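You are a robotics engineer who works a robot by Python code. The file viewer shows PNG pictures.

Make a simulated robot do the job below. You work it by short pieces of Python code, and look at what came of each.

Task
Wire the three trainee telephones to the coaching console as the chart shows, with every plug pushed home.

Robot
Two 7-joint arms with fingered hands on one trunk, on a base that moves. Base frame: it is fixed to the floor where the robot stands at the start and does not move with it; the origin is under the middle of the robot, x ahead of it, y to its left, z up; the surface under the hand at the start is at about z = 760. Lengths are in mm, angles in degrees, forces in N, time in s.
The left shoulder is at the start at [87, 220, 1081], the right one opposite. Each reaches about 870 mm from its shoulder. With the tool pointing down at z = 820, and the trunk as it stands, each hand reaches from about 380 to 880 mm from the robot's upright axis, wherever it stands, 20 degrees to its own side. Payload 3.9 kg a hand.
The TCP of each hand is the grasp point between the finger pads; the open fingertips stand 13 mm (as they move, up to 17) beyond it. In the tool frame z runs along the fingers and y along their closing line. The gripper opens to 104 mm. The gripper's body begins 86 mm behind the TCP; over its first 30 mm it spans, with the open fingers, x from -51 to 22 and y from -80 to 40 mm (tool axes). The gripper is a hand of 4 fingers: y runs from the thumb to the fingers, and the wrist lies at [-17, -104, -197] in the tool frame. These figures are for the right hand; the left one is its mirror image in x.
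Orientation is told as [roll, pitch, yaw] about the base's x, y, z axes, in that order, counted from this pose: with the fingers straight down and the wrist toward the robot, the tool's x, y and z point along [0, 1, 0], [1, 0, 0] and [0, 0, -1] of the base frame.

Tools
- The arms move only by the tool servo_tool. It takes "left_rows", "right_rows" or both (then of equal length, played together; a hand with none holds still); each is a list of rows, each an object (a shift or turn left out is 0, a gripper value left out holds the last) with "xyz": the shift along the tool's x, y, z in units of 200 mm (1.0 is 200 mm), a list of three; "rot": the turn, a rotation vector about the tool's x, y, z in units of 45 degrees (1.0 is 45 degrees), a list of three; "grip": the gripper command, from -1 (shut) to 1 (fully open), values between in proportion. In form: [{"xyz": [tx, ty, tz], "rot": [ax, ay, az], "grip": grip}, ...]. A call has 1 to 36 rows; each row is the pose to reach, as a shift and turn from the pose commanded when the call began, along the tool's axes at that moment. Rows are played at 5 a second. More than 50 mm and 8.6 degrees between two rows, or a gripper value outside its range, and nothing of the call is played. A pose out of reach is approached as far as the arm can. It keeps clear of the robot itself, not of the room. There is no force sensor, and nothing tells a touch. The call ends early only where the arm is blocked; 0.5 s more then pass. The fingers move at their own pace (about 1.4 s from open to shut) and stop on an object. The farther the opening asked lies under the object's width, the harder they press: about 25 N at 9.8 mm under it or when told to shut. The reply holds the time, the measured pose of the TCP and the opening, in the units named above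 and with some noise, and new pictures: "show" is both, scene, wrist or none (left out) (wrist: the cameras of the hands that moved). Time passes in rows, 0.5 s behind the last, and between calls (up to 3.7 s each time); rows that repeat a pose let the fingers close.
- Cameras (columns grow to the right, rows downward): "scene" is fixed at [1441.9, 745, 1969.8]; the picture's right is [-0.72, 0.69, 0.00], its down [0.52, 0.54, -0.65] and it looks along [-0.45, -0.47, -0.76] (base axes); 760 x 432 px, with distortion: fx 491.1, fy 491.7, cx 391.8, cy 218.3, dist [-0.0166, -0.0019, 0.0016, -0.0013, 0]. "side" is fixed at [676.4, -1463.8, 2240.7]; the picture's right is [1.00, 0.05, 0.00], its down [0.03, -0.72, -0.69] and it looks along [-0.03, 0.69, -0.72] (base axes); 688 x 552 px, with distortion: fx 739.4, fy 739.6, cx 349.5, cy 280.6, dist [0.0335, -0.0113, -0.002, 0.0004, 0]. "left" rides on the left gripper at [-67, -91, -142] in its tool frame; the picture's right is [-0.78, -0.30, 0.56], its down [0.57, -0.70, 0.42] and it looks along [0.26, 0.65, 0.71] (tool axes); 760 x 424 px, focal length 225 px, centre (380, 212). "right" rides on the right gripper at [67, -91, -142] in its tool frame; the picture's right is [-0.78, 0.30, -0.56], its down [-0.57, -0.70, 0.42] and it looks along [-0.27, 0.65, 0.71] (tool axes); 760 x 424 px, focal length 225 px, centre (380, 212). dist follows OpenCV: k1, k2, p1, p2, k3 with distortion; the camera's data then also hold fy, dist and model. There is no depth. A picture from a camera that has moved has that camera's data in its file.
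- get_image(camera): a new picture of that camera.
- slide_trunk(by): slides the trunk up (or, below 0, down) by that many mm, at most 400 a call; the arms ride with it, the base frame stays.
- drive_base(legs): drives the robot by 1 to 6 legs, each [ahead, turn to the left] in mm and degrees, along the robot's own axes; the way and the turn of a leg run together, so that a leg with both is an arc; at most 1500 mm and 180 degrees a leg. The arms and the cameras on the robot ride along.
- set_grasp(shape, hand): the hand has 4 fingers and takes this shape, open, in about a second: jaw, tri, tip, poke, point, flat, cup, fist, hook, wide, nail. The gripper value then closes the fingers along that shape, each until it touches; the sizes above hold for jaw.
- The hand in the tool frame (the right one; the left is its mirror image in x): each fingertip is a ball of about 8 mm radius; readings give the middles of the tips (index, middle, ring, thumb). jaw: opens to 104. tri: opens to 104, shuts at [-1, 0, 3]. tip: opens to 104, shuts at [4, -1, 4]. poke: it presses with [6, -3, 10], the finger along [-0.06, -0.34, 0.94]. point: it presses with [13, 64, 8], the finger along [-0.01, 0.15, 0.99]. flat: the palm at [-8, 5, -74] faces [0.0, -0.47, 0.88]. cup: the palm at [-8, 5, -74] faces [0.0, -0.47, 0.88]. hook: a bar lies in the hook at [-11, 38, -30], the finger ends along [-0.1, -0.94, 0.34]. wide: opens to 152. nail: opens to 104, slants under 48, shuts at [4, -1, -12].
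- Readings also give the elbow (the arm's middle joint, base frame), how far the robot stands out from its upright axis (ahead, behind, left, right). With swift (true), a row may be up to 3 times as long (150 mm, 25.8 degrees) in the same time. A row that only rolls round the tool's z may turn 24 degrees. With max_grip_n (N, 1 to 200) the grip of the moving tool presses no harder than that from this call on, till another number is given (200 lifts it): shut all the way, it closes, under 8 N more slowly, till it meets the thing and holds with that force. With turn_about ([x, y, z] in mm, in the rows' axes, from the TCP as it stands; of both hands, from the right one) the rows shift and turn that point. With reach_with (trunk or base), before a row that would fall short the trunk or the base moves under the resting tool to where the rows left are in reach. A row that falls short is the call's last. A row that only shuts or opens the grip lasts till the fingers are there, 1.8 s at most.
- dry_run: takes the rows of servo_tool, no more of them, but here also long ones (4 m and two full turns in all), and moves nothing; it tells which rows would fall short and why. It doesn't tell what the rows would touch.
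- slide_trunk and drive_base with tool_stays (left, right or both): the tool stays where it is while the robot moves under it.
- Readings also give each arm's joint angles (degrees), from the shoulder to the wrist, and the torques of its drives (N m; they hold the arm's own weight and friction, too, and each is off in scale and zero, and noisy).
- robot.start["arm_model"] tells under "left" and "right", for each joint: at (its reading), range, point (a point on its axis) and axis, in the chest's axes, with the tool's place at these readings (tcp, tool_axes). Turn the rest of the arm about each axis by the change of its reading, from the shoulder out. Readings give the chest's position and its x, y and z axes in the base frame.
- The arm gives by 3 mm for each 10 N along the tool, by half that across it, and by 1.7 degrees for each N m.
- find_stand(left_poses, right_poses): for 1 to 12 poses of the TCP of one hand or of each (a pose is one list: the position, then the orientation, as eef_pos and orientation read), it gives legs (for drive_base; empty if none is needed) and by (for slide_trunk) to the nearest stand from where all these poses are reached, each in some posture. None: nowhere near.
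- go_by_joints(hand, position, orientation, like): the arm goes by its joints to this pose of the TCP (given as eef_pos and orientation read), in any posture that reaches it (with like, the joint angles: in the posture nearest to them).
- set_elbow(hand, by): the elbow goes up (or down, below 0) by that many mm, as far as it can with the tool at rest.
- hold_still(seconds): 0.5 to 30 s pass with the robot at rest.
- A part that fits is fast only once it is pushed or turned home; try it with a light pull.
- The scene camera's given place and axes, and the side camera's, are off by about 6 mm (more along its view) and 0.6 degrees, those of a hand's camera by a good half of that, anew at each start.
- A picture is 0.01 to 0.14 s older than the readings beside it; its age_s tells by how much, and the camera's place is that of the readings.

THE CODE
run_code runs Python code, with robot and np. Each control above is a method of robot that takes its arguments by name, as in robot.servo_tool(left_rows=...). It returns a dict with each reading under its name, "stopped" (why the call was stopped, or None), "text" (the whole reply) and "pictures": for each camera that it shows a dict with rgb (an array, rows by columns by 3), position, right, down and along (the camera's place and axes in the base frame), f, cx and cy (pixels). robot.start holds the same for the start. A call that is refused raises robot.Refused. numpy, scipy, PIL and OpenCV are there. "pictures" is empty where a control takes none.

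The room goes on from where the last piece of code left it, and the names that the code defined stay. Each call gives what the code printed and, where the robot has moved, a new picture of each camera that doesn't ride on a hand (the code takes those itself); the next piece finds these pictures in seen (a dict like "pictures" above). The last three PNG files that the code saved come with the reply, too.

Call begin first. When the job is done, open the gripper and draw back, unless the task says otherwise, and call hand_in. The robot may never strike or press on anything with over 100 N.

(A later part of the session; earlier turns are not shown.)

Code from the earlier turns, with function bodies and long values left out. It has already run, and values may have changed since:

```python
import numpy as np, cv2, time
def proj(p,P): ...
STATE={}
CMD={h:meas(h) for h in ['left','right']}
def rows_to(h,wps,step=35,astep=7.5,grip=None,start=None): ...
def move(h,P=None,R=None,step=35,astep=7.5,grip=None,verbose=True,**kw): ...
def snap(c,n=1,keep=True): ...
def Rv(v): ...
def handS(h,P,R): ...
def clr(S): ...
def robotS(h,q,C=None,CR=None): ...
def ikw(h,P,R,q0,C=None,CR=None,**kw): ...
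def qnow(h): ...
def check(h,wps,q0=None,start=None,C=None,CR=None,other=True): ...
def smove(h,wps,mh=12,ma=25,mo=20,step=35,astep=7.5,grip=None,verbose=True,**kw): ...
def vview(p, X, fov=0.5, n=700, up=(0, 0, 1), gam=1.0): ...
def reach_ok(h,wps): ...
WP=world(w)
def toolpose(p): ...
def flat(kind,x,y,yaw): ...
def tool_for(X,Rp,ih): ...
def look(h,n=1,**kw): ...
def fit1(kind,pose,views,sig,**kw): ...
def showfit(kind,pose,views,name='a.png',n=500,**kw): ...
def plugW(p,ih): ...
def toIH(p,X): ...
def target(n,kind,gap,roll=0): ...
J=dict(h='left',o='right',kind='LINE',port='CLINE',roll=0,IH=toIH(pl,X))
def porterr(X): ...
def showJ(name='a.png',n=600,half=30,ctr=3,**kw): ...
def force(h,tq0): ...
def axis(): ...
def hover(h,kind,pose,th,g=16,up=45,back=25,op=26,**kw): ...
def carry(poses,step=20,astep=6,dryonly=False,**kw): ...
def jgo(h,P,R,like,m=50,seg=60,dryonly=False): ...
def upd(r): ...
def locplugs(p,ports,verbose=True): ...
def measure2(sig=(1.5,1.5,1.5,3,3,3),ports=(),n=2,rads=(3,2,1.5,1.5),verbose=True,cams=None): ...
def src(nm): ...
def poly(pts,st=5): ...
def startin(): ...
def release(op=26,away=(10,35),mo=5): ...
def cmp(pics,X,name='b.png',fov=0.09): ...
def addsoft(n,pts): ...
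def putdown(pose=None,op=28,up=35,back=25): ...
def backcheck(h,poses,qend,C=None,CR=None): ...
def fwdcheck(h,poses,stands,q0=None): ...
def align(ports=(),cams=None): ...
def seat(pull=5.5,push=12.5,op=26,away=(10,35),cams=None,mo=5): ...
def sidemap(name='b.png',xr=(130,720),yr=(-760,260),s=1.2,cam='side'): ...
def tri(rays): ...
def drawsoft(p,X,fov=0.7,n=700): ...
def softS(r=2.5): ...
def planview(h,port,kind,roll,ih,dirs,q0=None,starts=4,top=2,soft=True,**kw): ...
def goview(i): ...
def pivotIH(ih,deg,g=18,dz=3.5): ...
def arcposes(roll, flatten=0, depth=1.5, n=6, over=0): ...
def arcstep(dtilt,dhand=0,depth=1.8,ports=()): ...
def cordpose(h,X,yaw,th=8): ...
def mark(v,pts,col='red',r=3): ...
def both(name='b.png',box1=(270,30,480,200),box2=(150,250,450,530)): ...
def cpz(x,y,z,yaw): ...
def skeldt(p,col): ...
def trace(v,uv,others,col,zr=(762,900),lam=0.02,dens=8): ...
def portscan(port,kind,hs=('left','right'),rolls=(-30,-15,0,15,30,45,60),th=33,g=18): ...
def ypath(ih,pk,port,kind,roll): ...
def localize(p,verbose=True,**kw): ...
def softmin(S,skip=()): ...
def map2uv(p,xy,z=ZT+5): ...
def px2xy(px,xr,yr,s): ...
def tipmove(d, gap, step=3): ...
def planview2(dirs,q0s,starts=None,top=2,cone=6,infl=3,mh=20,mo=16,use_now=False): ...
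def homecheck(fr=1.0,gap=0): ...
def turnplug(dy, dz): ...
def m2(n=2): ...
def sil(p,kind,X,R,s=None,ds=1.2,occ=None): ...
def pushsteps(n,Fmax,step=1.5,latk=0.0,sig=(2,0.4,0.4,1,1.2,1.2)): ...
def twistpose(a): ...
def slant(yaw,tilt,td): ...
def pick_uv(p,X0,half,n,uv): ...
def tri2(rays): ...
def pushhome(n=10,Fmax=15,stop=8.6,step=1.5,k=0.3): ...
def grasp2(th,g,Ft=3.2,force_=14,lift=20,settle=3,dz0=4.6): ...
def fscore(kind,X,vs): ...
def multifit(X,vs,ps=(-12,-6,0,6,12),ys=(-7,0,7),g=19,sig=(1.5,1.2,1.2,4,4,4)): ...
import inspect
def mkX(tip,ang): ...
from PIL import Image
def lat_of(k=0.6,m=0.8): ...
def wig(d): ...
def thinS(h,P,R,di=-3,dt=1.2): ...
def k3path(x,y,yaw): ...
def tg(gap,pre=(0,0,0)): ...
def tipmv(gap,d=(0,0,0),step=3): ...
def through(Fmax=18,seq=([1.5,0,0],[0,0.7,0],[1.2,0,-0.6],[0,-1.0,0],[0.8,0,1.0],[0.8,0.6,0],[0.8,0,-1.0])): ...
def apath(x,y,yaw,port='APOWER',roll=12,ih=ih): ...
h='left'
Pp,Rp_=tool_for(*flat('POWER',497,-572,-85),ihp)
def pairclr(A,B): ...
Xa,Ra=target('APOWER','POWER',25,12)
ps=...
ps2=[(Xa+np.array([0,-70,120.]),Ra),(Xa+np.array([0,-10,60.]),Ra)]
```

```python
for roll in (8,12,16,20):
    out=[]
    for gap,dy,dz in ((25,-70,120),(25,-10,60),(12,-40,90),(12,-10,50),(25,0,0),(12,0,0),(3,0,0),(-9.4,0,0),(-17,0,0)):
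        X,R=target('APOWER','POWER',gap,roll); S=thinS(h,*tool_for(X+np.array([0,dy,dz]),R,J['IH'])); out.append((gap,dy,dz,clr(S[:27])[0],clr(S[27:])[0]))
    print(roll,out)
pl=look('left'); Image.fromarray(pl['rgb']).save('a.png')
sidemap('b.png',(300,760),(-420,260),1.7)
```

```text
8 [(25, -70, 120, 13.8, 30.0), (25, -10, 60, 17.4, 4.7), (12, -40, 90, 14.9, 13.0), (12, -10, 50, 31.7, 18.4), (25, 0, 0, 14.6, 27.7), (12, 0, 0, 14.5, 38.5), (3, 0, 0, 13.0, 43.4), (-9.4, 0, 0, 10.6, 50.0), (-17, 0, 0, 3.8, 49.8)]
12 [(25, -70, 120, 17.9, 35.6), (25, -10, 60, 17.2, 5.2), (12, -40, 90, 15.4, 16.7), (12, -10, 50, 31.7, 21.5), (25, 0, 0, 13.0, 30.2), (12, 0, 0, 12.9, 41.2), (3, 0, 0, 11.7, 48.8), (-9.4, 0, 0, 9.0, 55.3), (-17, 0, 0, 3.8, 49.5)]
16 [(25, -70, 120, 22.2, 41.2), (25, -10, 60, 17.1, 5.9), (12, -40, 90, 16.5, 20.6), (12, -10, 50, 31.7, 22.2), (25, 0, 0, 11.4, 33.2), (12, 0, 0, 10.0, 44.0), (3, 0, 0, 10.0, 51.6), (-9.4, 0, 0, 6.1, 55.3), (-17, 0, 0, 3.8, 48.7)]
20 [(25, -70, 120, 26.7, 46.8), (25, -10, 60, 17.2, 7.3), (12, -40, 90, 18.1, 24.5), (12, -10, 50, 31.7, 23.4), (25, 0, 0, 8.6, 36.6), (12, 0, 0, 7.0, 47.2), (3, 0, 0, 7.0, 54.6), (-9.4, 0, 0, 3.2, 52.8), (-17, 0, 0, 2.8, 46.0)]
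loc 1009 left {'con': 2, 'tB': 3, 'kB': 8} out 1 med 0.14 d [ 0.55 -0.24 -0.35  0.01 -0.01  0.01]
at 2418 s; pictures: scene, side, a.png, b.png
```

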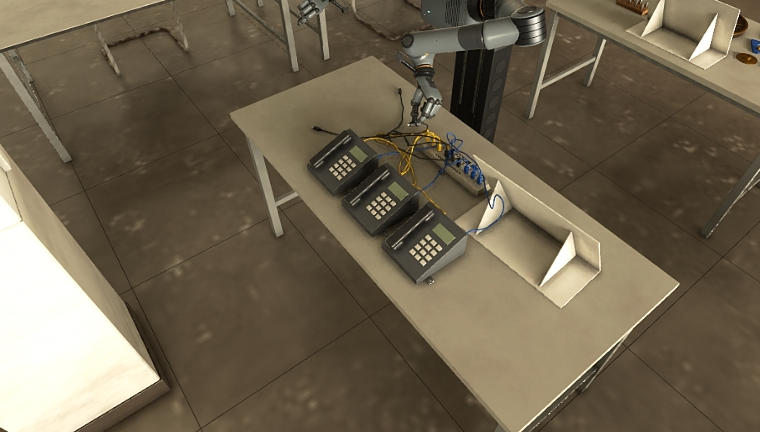

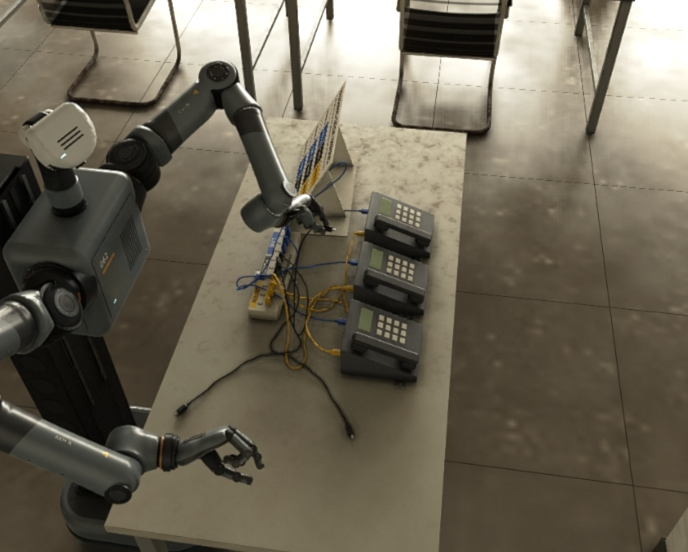

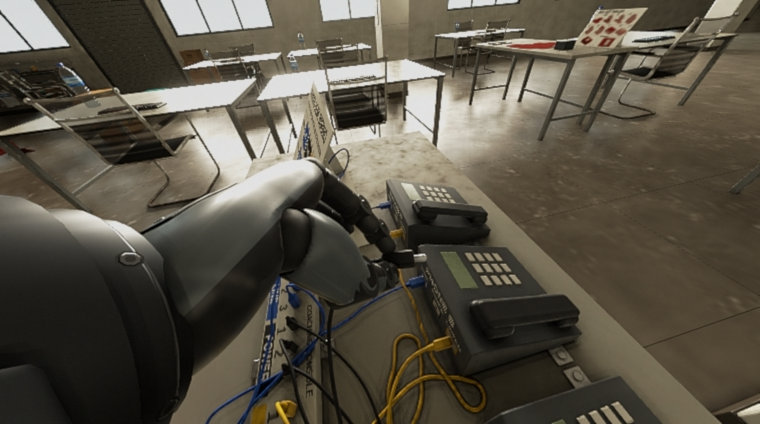

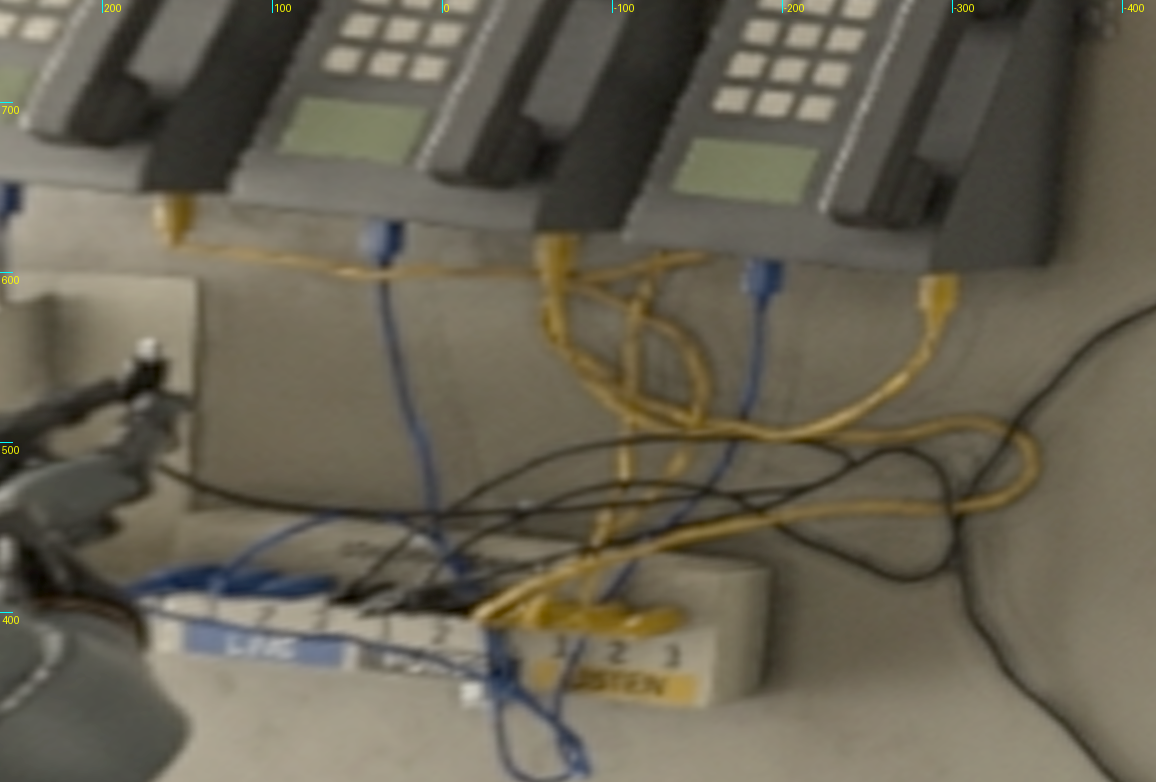

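```python
Xa,Ra=target('APOWER','POWER',12,12)
ps2=[(Xa+np.array([-10,-120,140.]),Ra),(Xa+np.array([-4,-55,75.]),Ra),(Xa+np.array([0,-12,42.]),Ra)]
carry(ps2,dryonly=True)
carry(ps2,step=12,mh=10)
p=look('left',2); X=fit1('POWER',plugW(p,J['IH']),[p],(2,1.5,1.5,3,5,6),rads=(4,3,2,1.5,1.25)); print([a.round(1) for a in porterr(X)])
showfit('POWER',X,[p],'a.png',n=700,half=70,extra=[WP['APOWER']],gam=0.6)
```

```text
{'hand': (22.2, 28, 'chart'), 'arm': (80.8, 9, 'chart'), 'marg': 15, 'ikerr': np.float64(0.0), 'other': 480, 'self': 210, 'q': array([  72.,   82., -106.,   87., -137.,   70.,  -15.])} True
left at [611.7, 160.7, 844.2] [-33.1, -7.2, 103.4] err [ 0.25  0.49 -0.84] [-0.22  0.08  0.08] q [71.3, 81.7, -104.5, 87.3, -137.2, 70.5, -15.1] gap 6.2
   clr (22.2, 28, 'chart') (80.8, 9, 'chart') now arm (80.2, 9, 'chart')
loc 1010 left {'tA': 2, 'kA': 11} out 3 med 0.22 d [ 0.54 -0.41  0.27  0.   -0.1   0.02]
fit POWER [(1010, 41, 75)] dx [ 0.99  0.31 -0.22  1.44 -8.21  5.98] sd [0.18 0.6  1.2  2.45 2.47 1.32] {}
[array([-10.1,  -0.3,  46.2]), array([ 1.3, -8.1,  5.9])]
at 2424 s; pictures: scene, side, a.png
```

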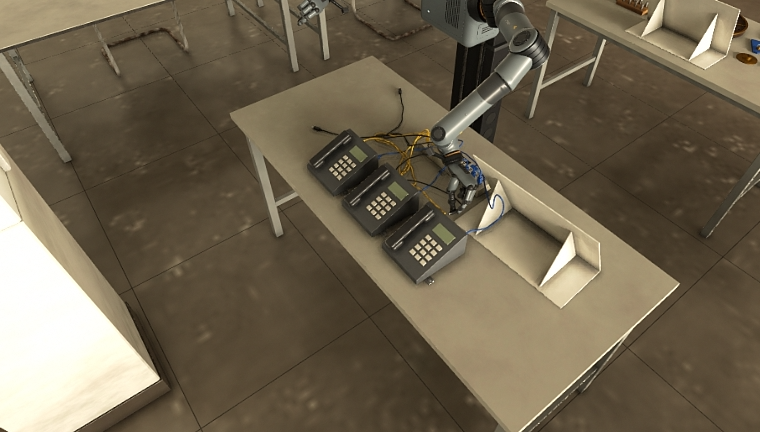

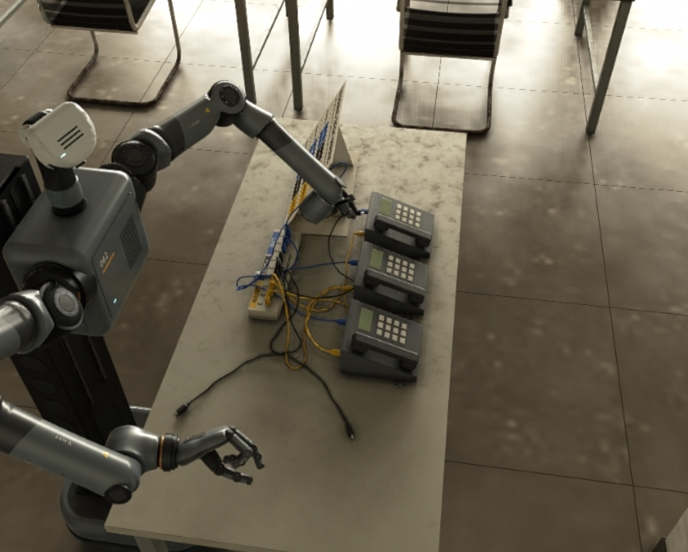

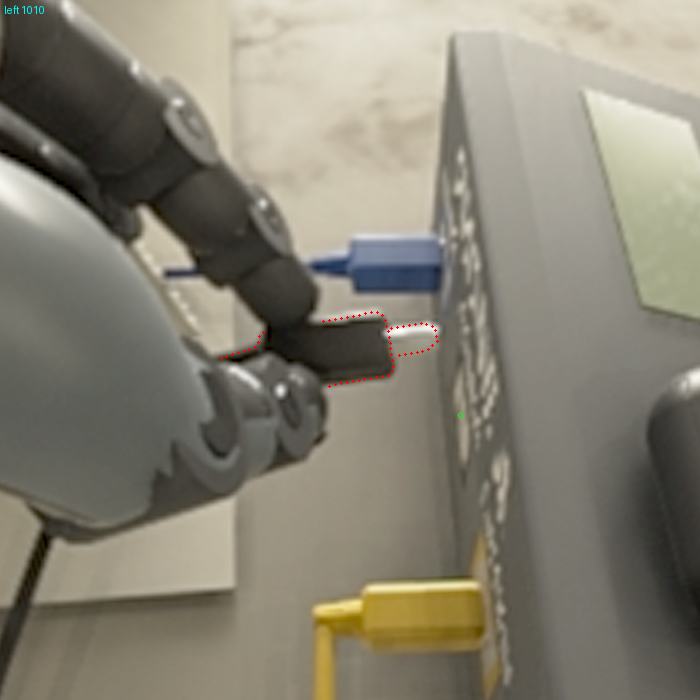

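```python
J['X']=X; J['IH']=toIH(p,X); J['vs']=[p]
src('trace'); src('tri2'); src('drawsoft'); src('pick_uv')
ps_=snap('side',3); pc_=snap('scene',3)
v1=vview(ps_,[520,-30,800],fov=0.13,n=750,gam=0.7); v2=vview(pc_,[520,-30,800],fov=0.16,n=750,gam=0.7)
Image.fromarray(np.hstack([v1['rgb'],v2['rgb']])).save('a.png')
```

```text
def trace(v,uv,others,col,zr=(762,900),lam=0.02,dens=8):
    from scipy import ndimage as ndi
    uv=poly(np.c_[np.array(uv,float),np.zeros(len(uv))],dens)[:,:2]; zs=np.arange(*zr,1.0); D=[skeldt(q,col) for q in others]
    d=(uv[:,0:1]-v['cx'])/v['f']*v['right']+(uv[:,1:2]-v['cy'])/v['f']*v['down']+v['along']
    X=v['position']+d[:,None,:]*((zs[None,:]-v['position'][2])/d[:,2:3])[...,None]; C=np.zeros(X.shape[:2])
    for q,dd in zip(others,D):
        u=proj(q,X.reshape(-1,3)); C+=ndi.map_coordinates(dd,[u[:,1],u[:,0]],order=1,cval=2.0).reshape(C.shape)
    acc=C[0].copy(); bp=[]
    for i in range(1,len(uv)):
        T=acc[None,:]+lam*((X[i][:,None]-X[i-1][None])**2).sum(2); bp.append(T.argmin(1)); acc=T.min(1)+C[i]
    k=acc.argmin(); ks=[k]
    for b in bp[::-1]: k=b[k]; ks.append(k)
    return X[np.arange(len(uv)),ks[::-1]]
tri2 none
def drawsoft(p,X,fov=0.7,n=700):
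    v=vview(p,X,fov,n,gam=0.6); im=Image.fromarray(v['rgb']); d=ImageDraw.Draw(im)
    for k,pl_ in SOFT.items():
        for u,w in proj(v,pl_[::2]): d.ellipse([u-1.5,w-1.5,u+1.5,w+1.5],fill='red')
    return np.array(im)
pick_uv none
at 2424 s; pictures: a.png
```

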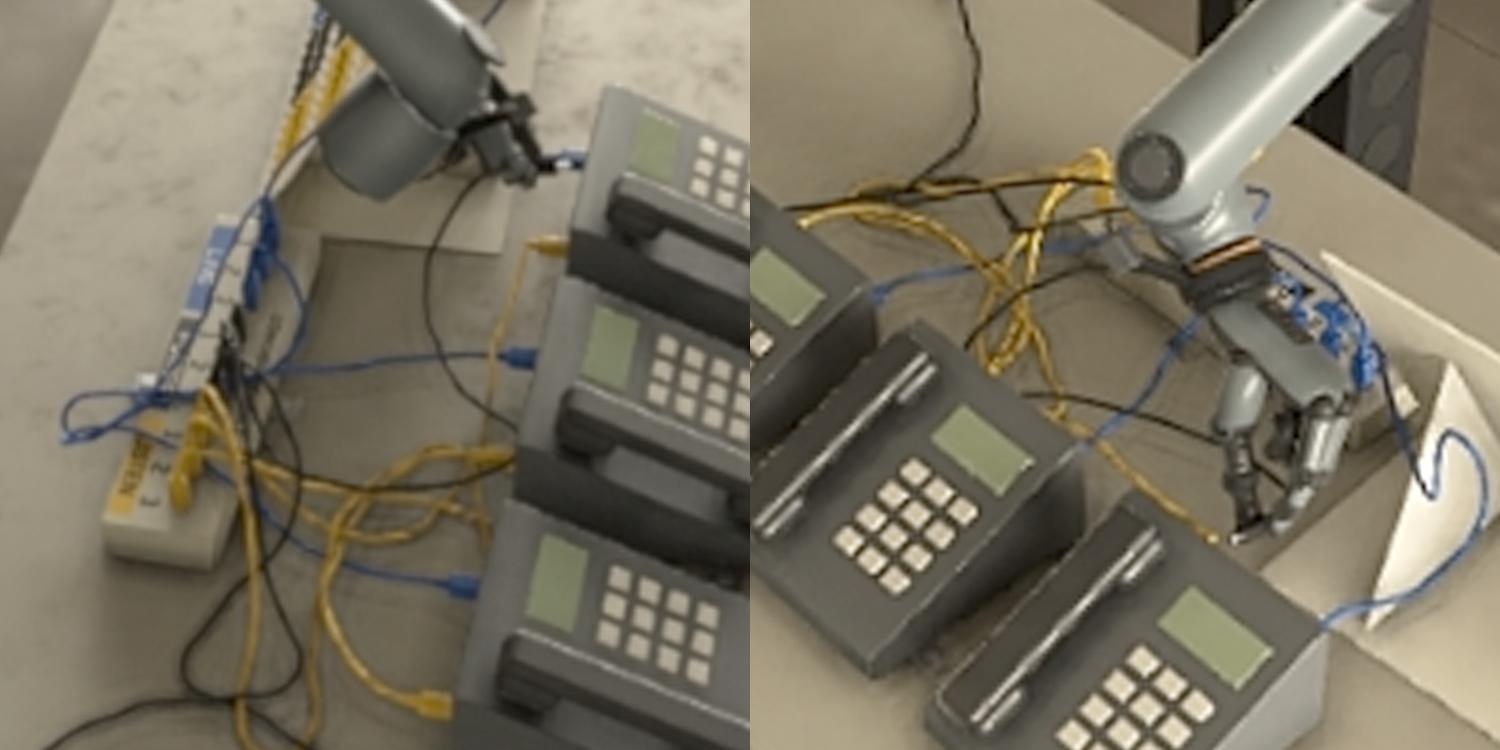

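```python
src('skeldt'); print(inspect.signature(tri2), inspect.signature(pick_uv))
def rayz(v,uv,z):
    d=(uv[0]-v['cx'])/v['f']*v['right']+(uv[1]-v['cy'])/v['f']*v['down']+v['along']; return v['position']+d*(z-v['position'][2])/d[2]
def tri_poly(va,uva,vb,uvb,zr=(762,900)):
    # for points in view a, find the height at which they fall on polyline b
    pb=poly(np.c_[np.array(uvb,float),np.zeros(len(uvb))],2)[:,:2]; out=[]
    for u in uva:
        zs=np.arange(*zr,1.0); Xs=np.array([rayz(va,u,z) for z in zs]); D=np.linalg.norm(proj(vb,Xs)[:,None]-pb[None],axis=2).min(1); out.append(np.r_[Xs[D.argmin()],D.min()])
    return np.array(out)
A_=tri_poly(v1,[(470,185),(440,230),(426,290),(436,350),(470,402),(515,430)],v2,[(530,480),(470,445),(400,420),(340,402),(272,395),(240,398)])
B_=tri_poly(v1,[(510,466),(460,483),(400,488),(340,484),(290,470)],v2,[(205,365),(220,340),(240,310),(280,285),(330,268),(370,262)])
print(A_.round(),B_.round())
```

```text
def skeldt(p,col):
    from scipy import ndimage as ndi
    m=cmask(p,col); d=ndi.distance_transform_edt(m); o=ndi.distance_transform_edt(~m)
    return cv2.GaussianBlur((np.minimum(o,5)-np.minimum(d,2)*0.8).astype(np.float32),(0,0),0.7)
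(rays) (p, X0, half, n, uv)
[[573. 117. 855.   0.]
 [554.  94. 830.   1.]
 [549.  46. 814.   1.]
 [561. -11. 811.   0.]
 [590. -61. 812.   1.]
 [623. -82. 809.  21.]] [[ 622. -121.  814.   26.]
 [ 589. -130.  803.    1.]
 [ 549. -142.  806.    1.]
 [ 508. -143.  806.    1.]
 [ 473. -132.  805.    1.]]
at 2424 s; pictures: none, as the robot has not moved
```

```python
addsoft('K3',[(419,5,830),(420,-5,862),(435,-60,858),(455,-110,825),(473,-132,805),(508,-143,806),(549,-142,806),(589,-130,803),(620,-108,809),(615,-82,811),(590,-61,812),(561,-11,811),(549,46,812),(554,94,810),(585,150,800)])
addsoft('K1',[(416,-27,830),(420,-45,865),(450,-120,850),(470,-190,810),(490,-250,775),(470,-290,770),(430,-300,768),(380,-320,764),(300,-400,764),(245,-465,764)])
print(qnow('right'))
VW=planview2([(-100,22),(-115,20),(-135,22),(-100,35)],[qnow('right'),np.array([60,50,-90,90,-30,-60,60.]),np.array([40,40,-70,80,40,50,-30.])])
```

```text
[ 36.7 126.7 -73.8 122.9 -91.2 -33.2 146.3]
  0 (-100, 22) cost 5.43 pen 0.0 L 373 yaw -99 el 27 sep 27 [ 622.   -7. 1073.] [80, -10, -94, 38, 48, 47, -50] (87.9, 'hsB') (125, 'Y1', 37)
  1 (-100, 22) cost 5.48 pen 0.0 L 415 yaw -107 el 29 sep 26 [ 645.  -44. 1090.] [104, 1, -116, 49, -79, -41, 138] (145.9, 'phC') (133, 'Y1', 37)
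  2 (-115, 20) cost 5.32 pen 0.0 L 347 yaw -115 el 20 sep 37 [686. -67. 975.] [83, -10, -112, 34, -52, -40, 127] (81.7, 'hsB') (43, 'Y3', 37)
  3 (-115, 20) cost 5.35 pen 0.0 L 359 yaw -115 el 27 sep 30 [ 663.  -27. 1039.] [99, -10, -123, 42, -44, -41, 122] (134.0, 'bLISTEN2') (84, 'Y3', 37)
  4 (-135, 22) cost 5.65 pen 0.0 L 358 yaw -118 el 23 sep 34 [686. -93. 949.] [99, -10, -133, 50, -7, -44, 130] (58.6, 'hsB') (58, 'Y3', 37)
  5 (-135, 22) cost 5.72 pen 0.0 L 395 yaw -118 el 20 sep 37 [ 670. -136.  945.] [90, 3, -118, 63, -21, -50, 119] (56.1, 'hsB') (48, 'Y3', 37)
  6 (-100, 35) cost 5.50 pen 0.0 L 388 yaw -108 el 35 sep 21 [737. -89. 991.] [96, -10, -122, 30, -2, -11, 110] (102.8, 'hsB') (154, 'Y3', 37)
  7 (-100, 35) cost 5.52 pen 0.0 L 389 yaw -108 el 34 sep 21 [ 734. -113.  956.] [99, -10, -130, 37, 28, -13, 101] (68.5, 'hsB') (155, 'Y3', 37)
at 2424 s; pictures: none, as the robot has not moved
```

```python
P2,R2,q2=VW[2]; w=[(np.array([600,-480,1060.]),CMD['right'][1]),(P2+np.array([-10,-120,70.]),R2),(P2,R2)]
c=check('right',w); print(c,reach_ok('right',w),min(softmin(handS('right',*x))[0] for x in rows_to('right',w,20,5)))
```

```text
{'hand': (81.7, 12, 'hsB'), 'arm': (126.8, 9, 'bLISTEN3'), 'marg': 9, 'ikerr': np.float64(0.1), 'other': 54, 'self': 135, 'q': array([ 69., -10., -80.,  32., -86., -30., 122.])} True 43
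at 2424 s; pictures: scene, side
```

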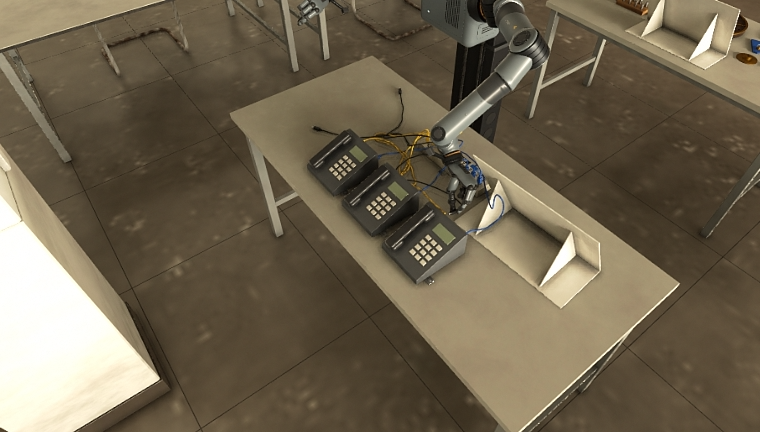

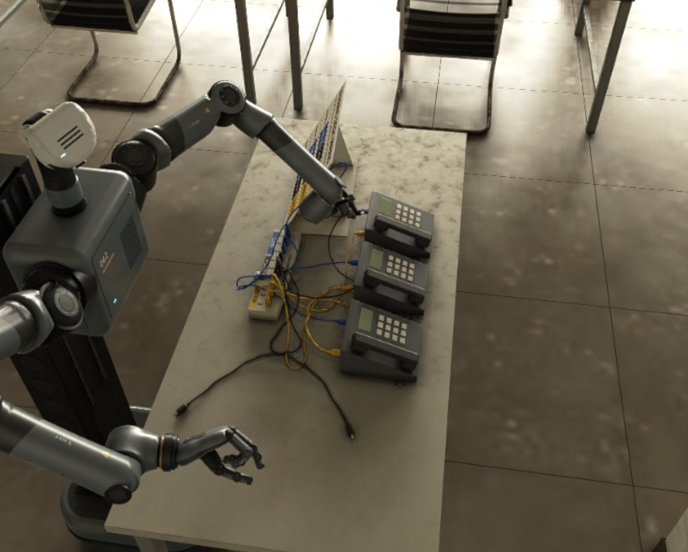

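```python
smove('right',w)
measure2(sig=(2,2,2,3,5,4),n=3,rads=(3,2,1.5,1.25))
multifit(J['X'],J['vs'],ps=(-8,0,8),ys=(-5,0,5))
showJ(half=45,ctr=0)
```

```text
right at [685.0, -64.5, 974.6] [-61.5, -44.5, 85.4] err [-0.68  2.67 -0.51] [-0.08 -0.24  0.22] q [71.2, -9.8, -84.9, 31.4, -82.6, -31.9, 123.5] gap 15.1
   clr (81.7, 12, 'hsB') (126.8, 9, 'bLISTEN3') now arm (125.4, 9, 'bLISTEN3')
loc 1013 left {'tA': 1, 'kA': 11} out 4 med 0.25 d [-0.35 -0.6  -0.79  0.04 -0.08  0.  ]
loc 1014 right {'A': 12, 'B': 9} out 1 med 0.08 d [ 0.37 -0.72 -0.75 -0.03 -0.03 -0.07]
fit POWER [(1013, 49, 78), (1014, 35, 78)] dx [ 0.46 -0.76  2.38  3.12 -0.57  2.09] sd [0.12 0.16 0.18 2.13 0.63 0.66] {}
   TIP (in, y, z) [-9.94 -0.23 48.75] ANG [ 4.31 -8.49  8.24] thumb [-0.3, -12.6, 2.9]
  score 69.5 [-9.9 -0.  48.6] [ 6.8 -7.6  9.4]
  score 68.9 [-9.9  0.1 48.5] [ 6.8 -7.4  9.7]
  score 68.9 [-9.9 -0.2 48.9] [ 6.9 -8.3  8.9]
  score 68.8 [-9.9 -0.1 48.8] [ 6.7 -8.1  9.2]
at 2430 s; pictures: scene, side, a.png
```

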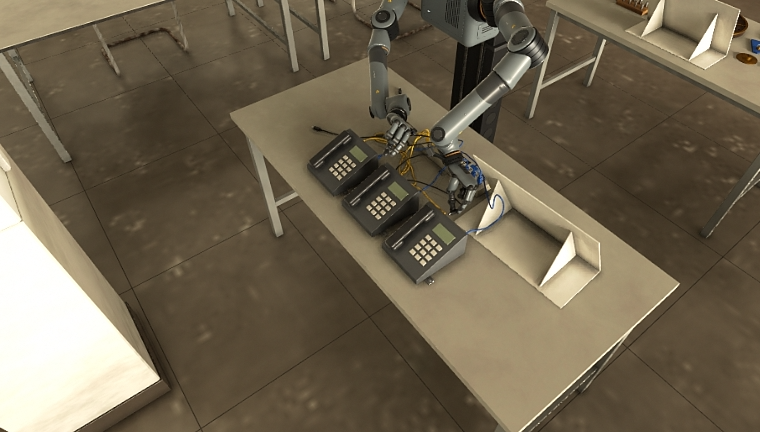

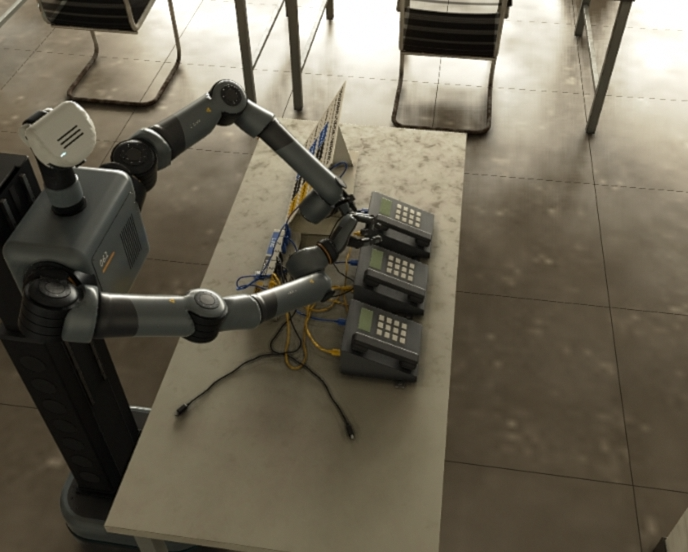

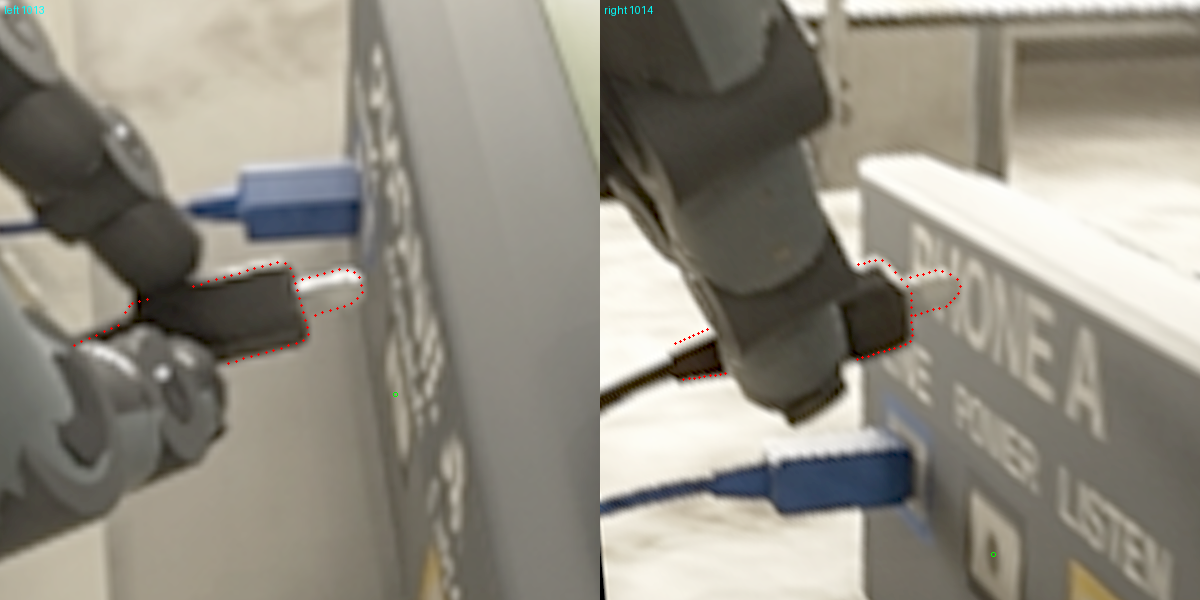

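```python
tips=np.array(STATE['left_fingertips']); print('tips in plug frame',((tips-J['IH'][0])@J['IH'][1]).round(1)[[0,3]],STATE['left_finger_gap'])
for roll in (8,14,18,22,26):
    out=[]
    for gap,dy,dz in ((10,-10,45),(10,0,0),(3,0,0),(-9.4,0,0),(-16,0,0)):
        X,R=target('APOWER','POWER',gap,roll); P_,R_=tool_for(X+np.array([0,dy,dz]),R,J['IH']); S=thinS(h,P_,R_); q,e=ikw(h,P_,R_,qnow(h)); out.append((gap,dz,clr(S[:27])[::2],clr(S[27:])[0],clr(robotS(h,q)[39:])[0]))
    print(roll,out)
```

```text
tips in plug frame [[-18.3  13.4   2.2]
 [-21.9  -9.1   3.4]] 6.2
8 [(10, 45, (27.8, 'gus84_7'), 12.6, 46.0), (10, 0, (12.7, 'gus84_5'), 15.0, 29.7), (3, 0, (13.6, 'pALINE'), 19.1, 28.8), (-9.4, 0, (10.2, 'pALINE'), 27.1, 28.5), (-16, 0, (4.0, 'phA'), 30.2, 28.8)]
14 [(10, 45, (29.0, 'phA'), 18.6, 59.2), (10, 0, (17.3, 'bALISTEN'), 28.9, 45.1), (3, 0, (16.1, 'pALINE'), 32.7, 44.9), (-9.4, 0, (10.6, 'phA'), 39.8, 45.4), (-16, 0, (4.0, 'phA'), 41.6, 46.1)]
18 [(10, 45, (29.0, 'phA'), 20.9, 67.8), (10, 0, (15.8, 'bALISTEN'), 38.2, 55.1), (3, 0, (15.4, 'pALISTEN'), 41.8, 55.3), (-9.4, 0, (10.6, 'phA'), 44.8, 56.3), (-16, 0, (4.0, 'phA'), 43.3, 57.0)]
22 [(10, 45, (29.0, 'phA'), 24.0, 76.2), (10, 0, (13.5, 'bALISTEN'), 43.0, 64.9), (3, 0, (13.5, 'bALISTEN'), 48.0, 65.4), (-9.4, 0, (9.8, 'pALISTEN'), 48.4, 66.6), (-16, 0, (4.0, 'phA'), 43.0, 66.1)]
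26 [(10, 45, (29.0, 'phA'), 27.8, 84.5), (10, 0, (10.7, 'bALISTEN'), 45.2, 74.3), (3, 0, (10.7, 'bALISTEN'), 51.2, 74.7), (-9.4, 0, (7.0, 'pALISTEN'), 47.9, 73.6), (-16, 0, (4.0, 'phA'), 42.4, 73.3)]
at 2430 s; pictures: none, as the robot has not moved
```

```python
J['roll']=18
off=toolpose(J['vs'][0])[0]-CMD[h][0]; print('off',off)
X1,R1=tg(10,(0,-1,4))
w=[(X1+np.array([0,-6,30.])-off,R1),(X1-off,R1)]
carry(w,dryonly=True); carry(w,step=6,astep=2,mh=5,mo=15)
measure2(sig=(2,2,2,3,4,4),n=3,rads=(3,2,1.5,1.25))
showJ(half=40,ctr=0)
```

```text
off [ 0.1   0.3  -0.16]
{'hand': (12.3, 10, 'bALISTEN'), 'arm': (60.9, 9, 'chart'), 'marg': 30, 'ikerr': np.float64(0.0), 'other': 50, 'self': 277, 'q': array([  70.,   76., -109.,   78., -133.,   64.,  -23.])} True
left at [612.6, 172.6, 801.7] [-25.5, -8.5, 98.9] err [-0.1   0.1  -0.51] [-0.1  -0.08  0.26] q [69.5, 76.2, -108.0, 77.8, -132.7, 64.0, -23.4] gap 5.8
   clr (12.3, 10, 'bALISTEN') (60.9, 9, 'chart') now arm (60.3, 9, 'chart')
loc 1015 left {'kA': 12} out 2 med 0.17 d [ 0.87 -0.09 -1.32 -0.01  0.   -0.02]
loc 1016 right {'A': 15, 'B': 9} out 3 med 0.08 d [ 0.26 -0.46 -0.87 -0.04 -0.02 -0.03]
fit POWER [(1015, 34, 77), (1016, 47, 82)] dx [-1.51  0.18 -0.09 -1.71 -4.03 -4.41] sd [0.13 0.15 0.18 2.03 0.75 0.72] {}
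   TIP (in, y, z) [-9.96 -1.18  0.88] ANG [-1.66 -5.19 -0.17] thumb [1.3, -13.0, 3.1]
at 2433 s; pictures: scene, side, a.png
```

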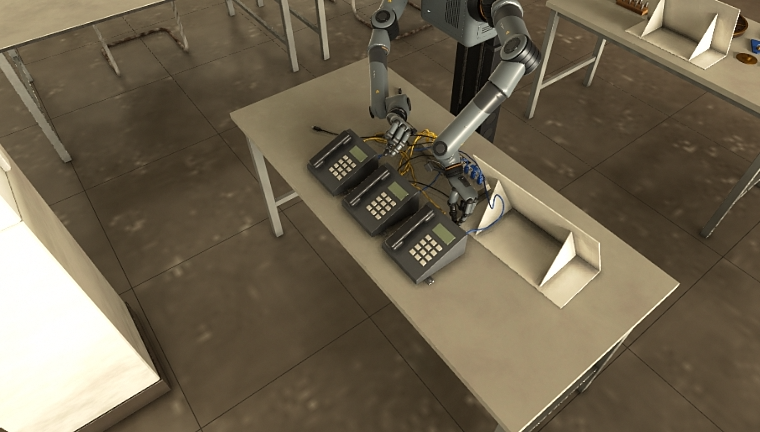

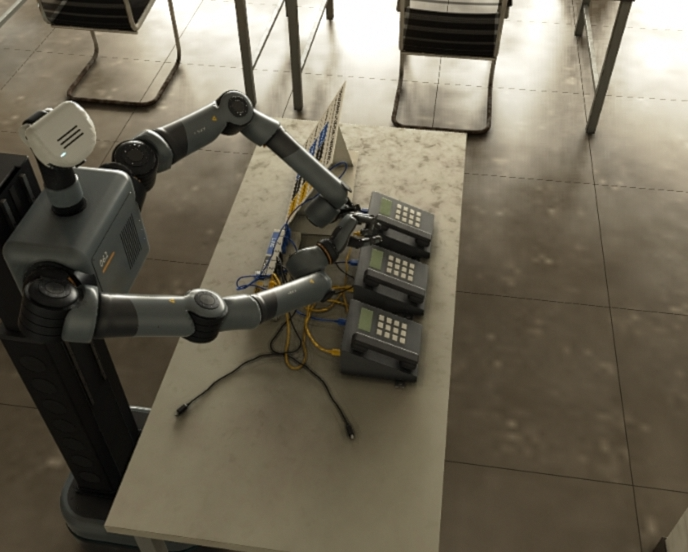

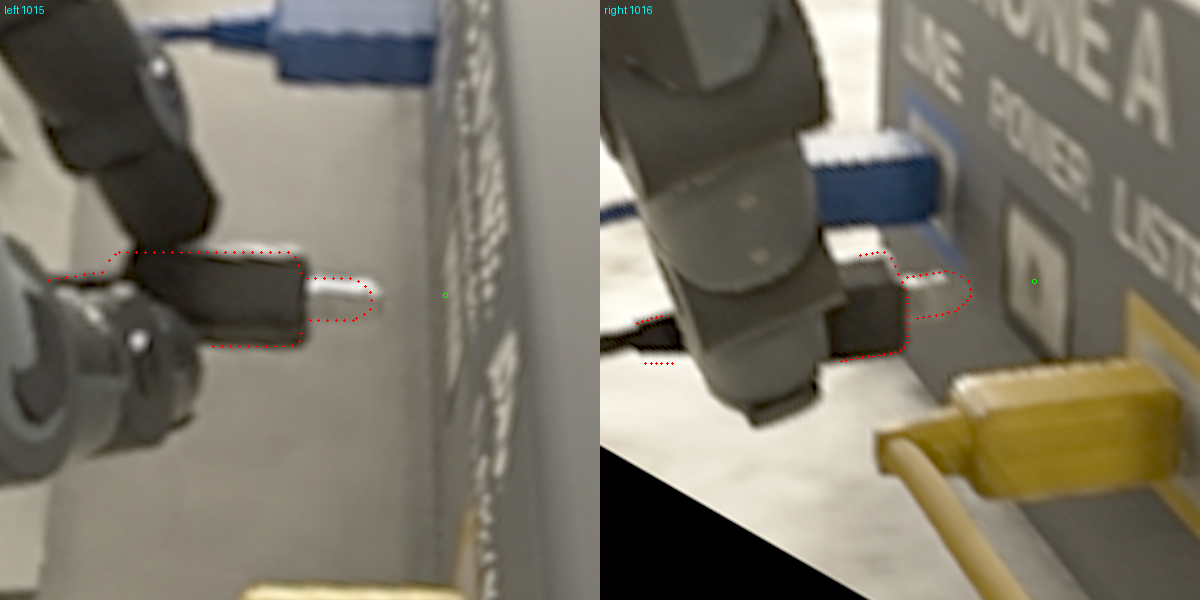

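```python
multifit(J['X'],J['vs'],ps=(-4,0,4),ys=(-4,0,4))
showJ(half=30,ctr=-5)
```

```text
score 67.4 [-10.   -1.2   0.9] [-2.9 -5.4 -0.4]
  score 66.8 [-9.9 -1.3  0.9] [-2.8 -5.5 -0.6]
  score 66.4 [-10.   -1.2   0.9] [-2.7 -5.5 -0.5]
  score 66.3 [-10.   -1.1   0.8] [-3.2 -5.2 -0.2]
at 2433 s; pictures: a.png
```

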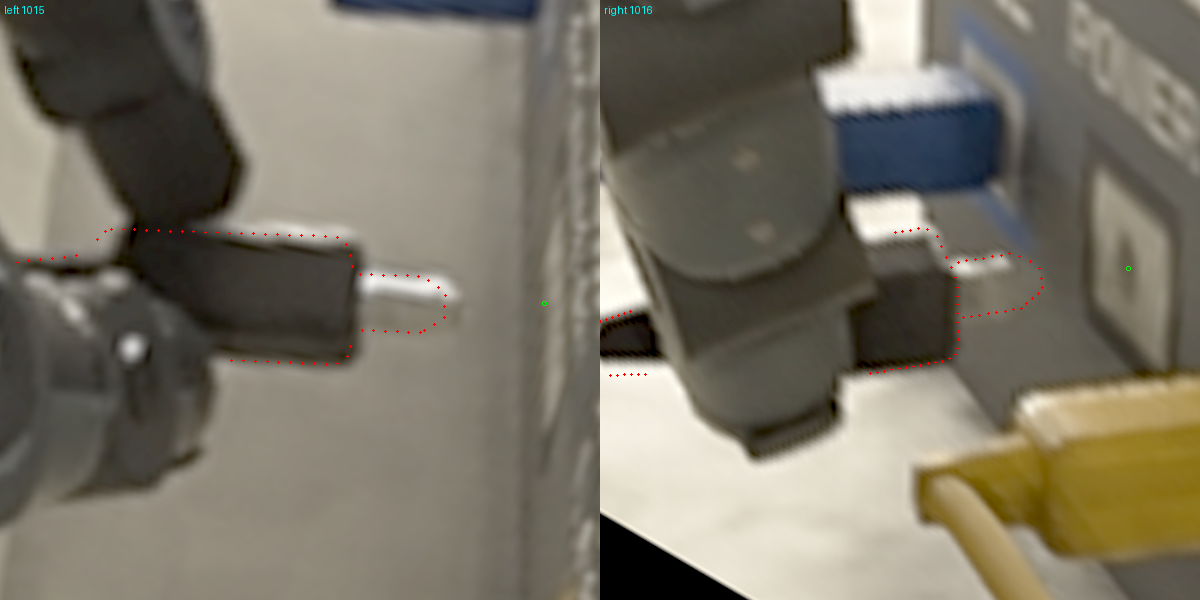

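```python
src('locplugs'); src('localize')
for p in J['vs']:
    print(p['loc']); locplugs(p,('ALINE','ALISTEN'),True)
X=fit1('POWER',J['X'],J['vs'],(1.5,1.5,1.5,3,3,3),rads=(2.5,1.5,1.25)); J['X']=X; J['IH']=toIH(J['vs'][0],X); print([a.round(1) for a in porterr(X)])
showJ(half=30,ctr=-5)
```

```text
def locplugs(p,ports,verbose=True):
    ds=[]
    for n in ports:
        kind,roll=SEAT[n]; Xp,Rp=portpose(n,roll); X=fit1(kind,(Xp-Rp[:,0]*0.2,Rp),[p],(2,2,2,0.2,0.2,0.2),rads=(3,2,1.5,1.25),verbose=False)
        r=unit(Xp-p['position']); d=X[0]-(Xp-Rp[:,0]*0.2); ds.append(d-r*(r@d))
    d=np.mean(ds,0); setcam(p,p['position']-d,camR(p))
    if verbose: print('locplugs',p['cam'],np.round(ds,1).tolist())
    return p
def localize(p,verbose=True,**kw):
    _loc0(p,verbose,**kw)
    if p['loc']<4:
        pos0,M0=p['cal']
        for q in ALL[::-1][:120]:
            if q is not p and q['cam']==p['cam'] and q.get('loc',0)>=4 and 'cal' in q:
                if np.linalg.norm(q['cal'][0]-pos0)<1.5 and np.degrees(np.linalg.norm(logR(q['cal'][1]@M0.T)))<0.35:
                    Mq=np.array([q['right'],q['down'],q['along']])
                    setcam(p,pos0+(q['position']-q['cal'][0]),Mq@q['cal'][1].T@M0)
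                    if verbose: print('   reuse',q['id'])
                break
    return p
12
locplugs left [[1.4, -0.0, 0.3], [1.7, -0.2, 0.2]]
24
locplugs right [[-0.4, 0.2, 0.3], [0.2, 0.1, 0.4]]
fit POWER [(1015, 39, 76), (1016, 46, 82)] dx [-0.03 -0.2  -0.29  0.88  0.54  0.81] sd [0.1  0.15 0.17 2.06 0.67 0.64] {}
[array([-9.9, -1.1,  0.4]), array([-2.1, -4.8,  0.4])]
at 2433 s; pictures: a.png
```

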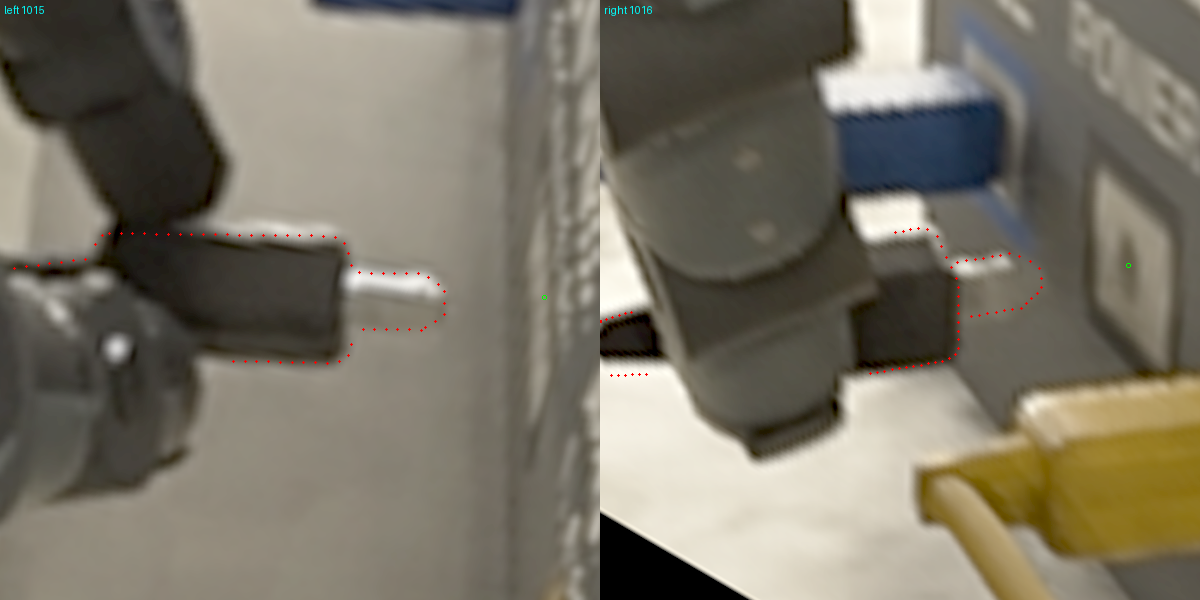

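```python
def m3(sig=(1,1,1,2,2.5,2),n=2,rads=(2.5,1.5,1.25)):
    hh=J['h']; upd(robot.hold_still(seconds=0.5)); vs=[]; ph=J['port'][0]
    for c in (hh,J['o']):
        p=localize(snap(c,n),False)
        if c==hh: locplugs(p,(ph+'LINE',ph+'LISTEN'),False)
        vs.append(p)
    X=fit1(J['kind'],plugW(vs[0],J['IH']),vs,sig,rads=rads,verbose=False); J['X']=X; J['vs']=vs; J['IH']=toIH(vs[0],X)
    tip,ang=porterr(X); print('   TIP',tip.round(1),'ANG',ang.round(1),'thumb',STATE[hh+'_fingertips'][3]); return X
def step3(d,sig=(1.5,0.6,0.6,1,2,2)):
    hh=J['h']; Rp=axis(); move(hh,CMD[hh][0]+Rp@np.array(d,float),step=1.2,verbose=False); J['adv']=J.get('adv',0)+d[0]
    m3(sig=sig,n=2); J['F']=Rp.T@force(hh,J['tq0']); print('      adv %.1f F'%J['adv'],J['F'].round(1),'gap',STATE[hh+'_finger_gap'],'eef',(Rp.T@(np.array(STATE[hh+'_eef_pos'])-WP[J['port']])).round(1))
    return porterr(J['X'])
turnplug(3.5,0); m3(); tipmv(2.5); m3()
showJ(half=30,ctr=-2)
```

```text
turn clr (12.6, 10, 'bALISTEN') 55
   TIP [-10.5  -1.    0.7] ANG [-1.7 -1.4  0.2] thumb [1.3, -13.0, 3.1]
   clr (12.4, 10, 'pALISTEN') other 51
   TIP [-2.4  0.3  0.4] ANG [-2.5 -1.5  0.5] thumb [0.0, -12.0, 2.5]
at 2436 s; pictures: scene, side, a.png
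```

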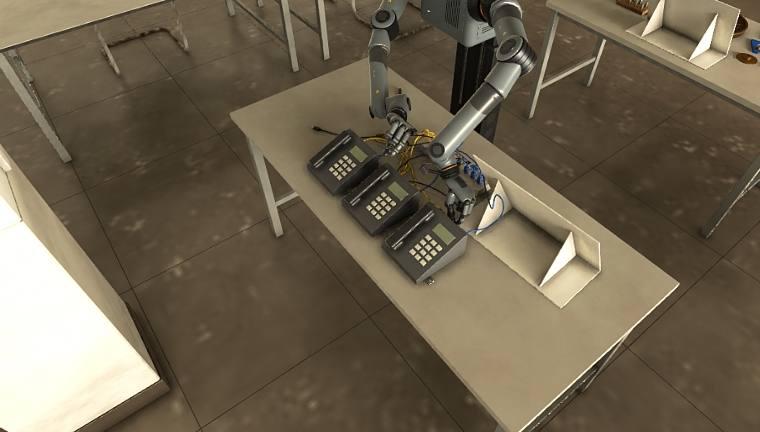

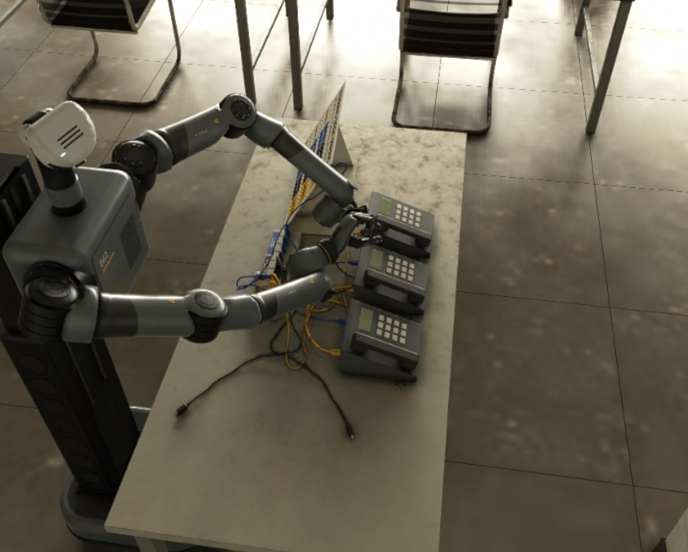

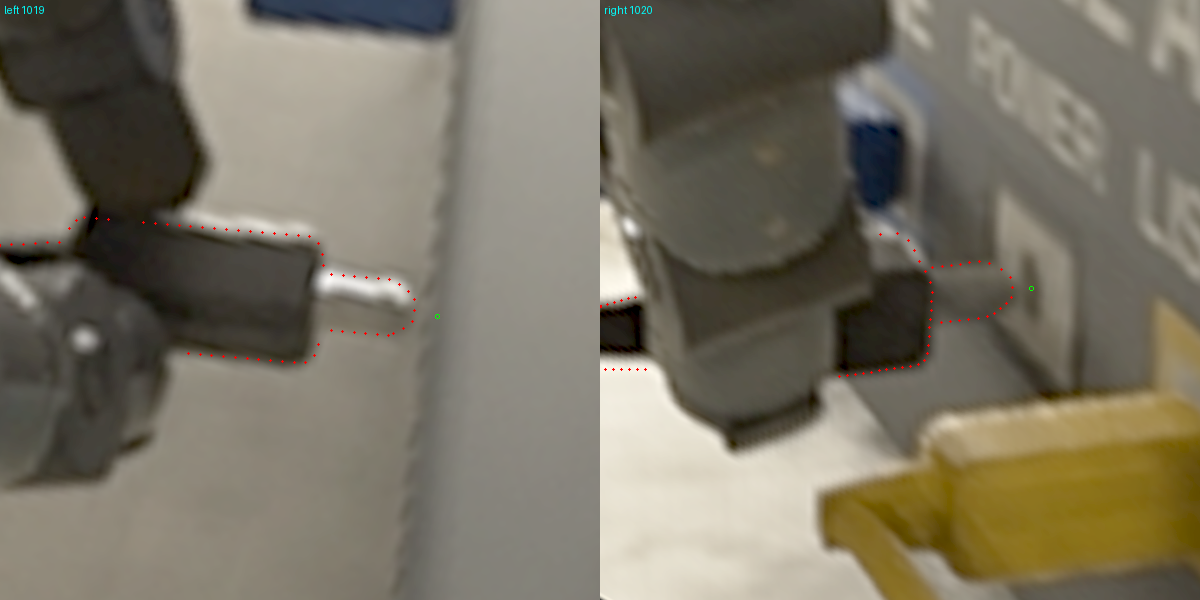

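```python
startin()
tip,ang=porterr(J['X']); step3([2.0,*np.clip(-tip[1:]*0.7,-1,1)],sig=(1.2,1,1,1,2,2))
tip,ang=porterr(J['X']); step3([1.6,*np.clip(-tip[1:]*0.6,-0.6,0.6)],sig=(1.2,1,1,1,2,2))
for k in range(3):
    tip,ang=porterr(J['X'])
    if J['F'][0]>4 and tip[0]<1.3: print('jam'); break
    step3([1.6,*lat_of(0.4,0.5)])
showJ(half=30,ctr=-6)
```

```text
TIP [-0.4 -0.1  0.7] ANG [-2.6 -3.3  0.3] thumb [0.6, -13.0, 2.0]
      adv 2.0 F [-0.9  0.2  1.5] gap 8.0 eef [-34.1   1.6   4. ]
   TIP [-0.2 -0.2  1. ] ANG [-2.6 -3.8  0.6] thumb [-0.1, -11.9, 1.2]
      adv 3.6 F [ 0.5 -0.5  1.8] gap 8.0 eef [-33.7   1.4   3.9]
   TIP [ 0.8 -0.2  1.1] ANG [-2.5 -2.8 -1.6] thumb [0.4, -11.6, 1.2]
      adv 5.2 F [ 1.7 -0.9  1.1] gap 5.9 eef [-31.7   2.6   4.4]
   TIP [ 1.4 -0.2  0.9] ANG [-2.5 -2.9 -2. ] thumb [0.4, -11.6, 1.2]
      adv 6.8 F [ 2.8 -0.7  0.9] gap 5.8 eef [-31.2   1.8   4.8]
   TIP [ 2.1 -0.2  1.1] ANG [-2.3 -2.2 -2.4] thumb [0.4, -11.6, 1.2]
      adv 8.4 F [ 4.2 -1.7  1.1] gap 5.6 eef [-31.2   1.7   5.7]
at 2442 s; pictures: scene, side, a.png
```

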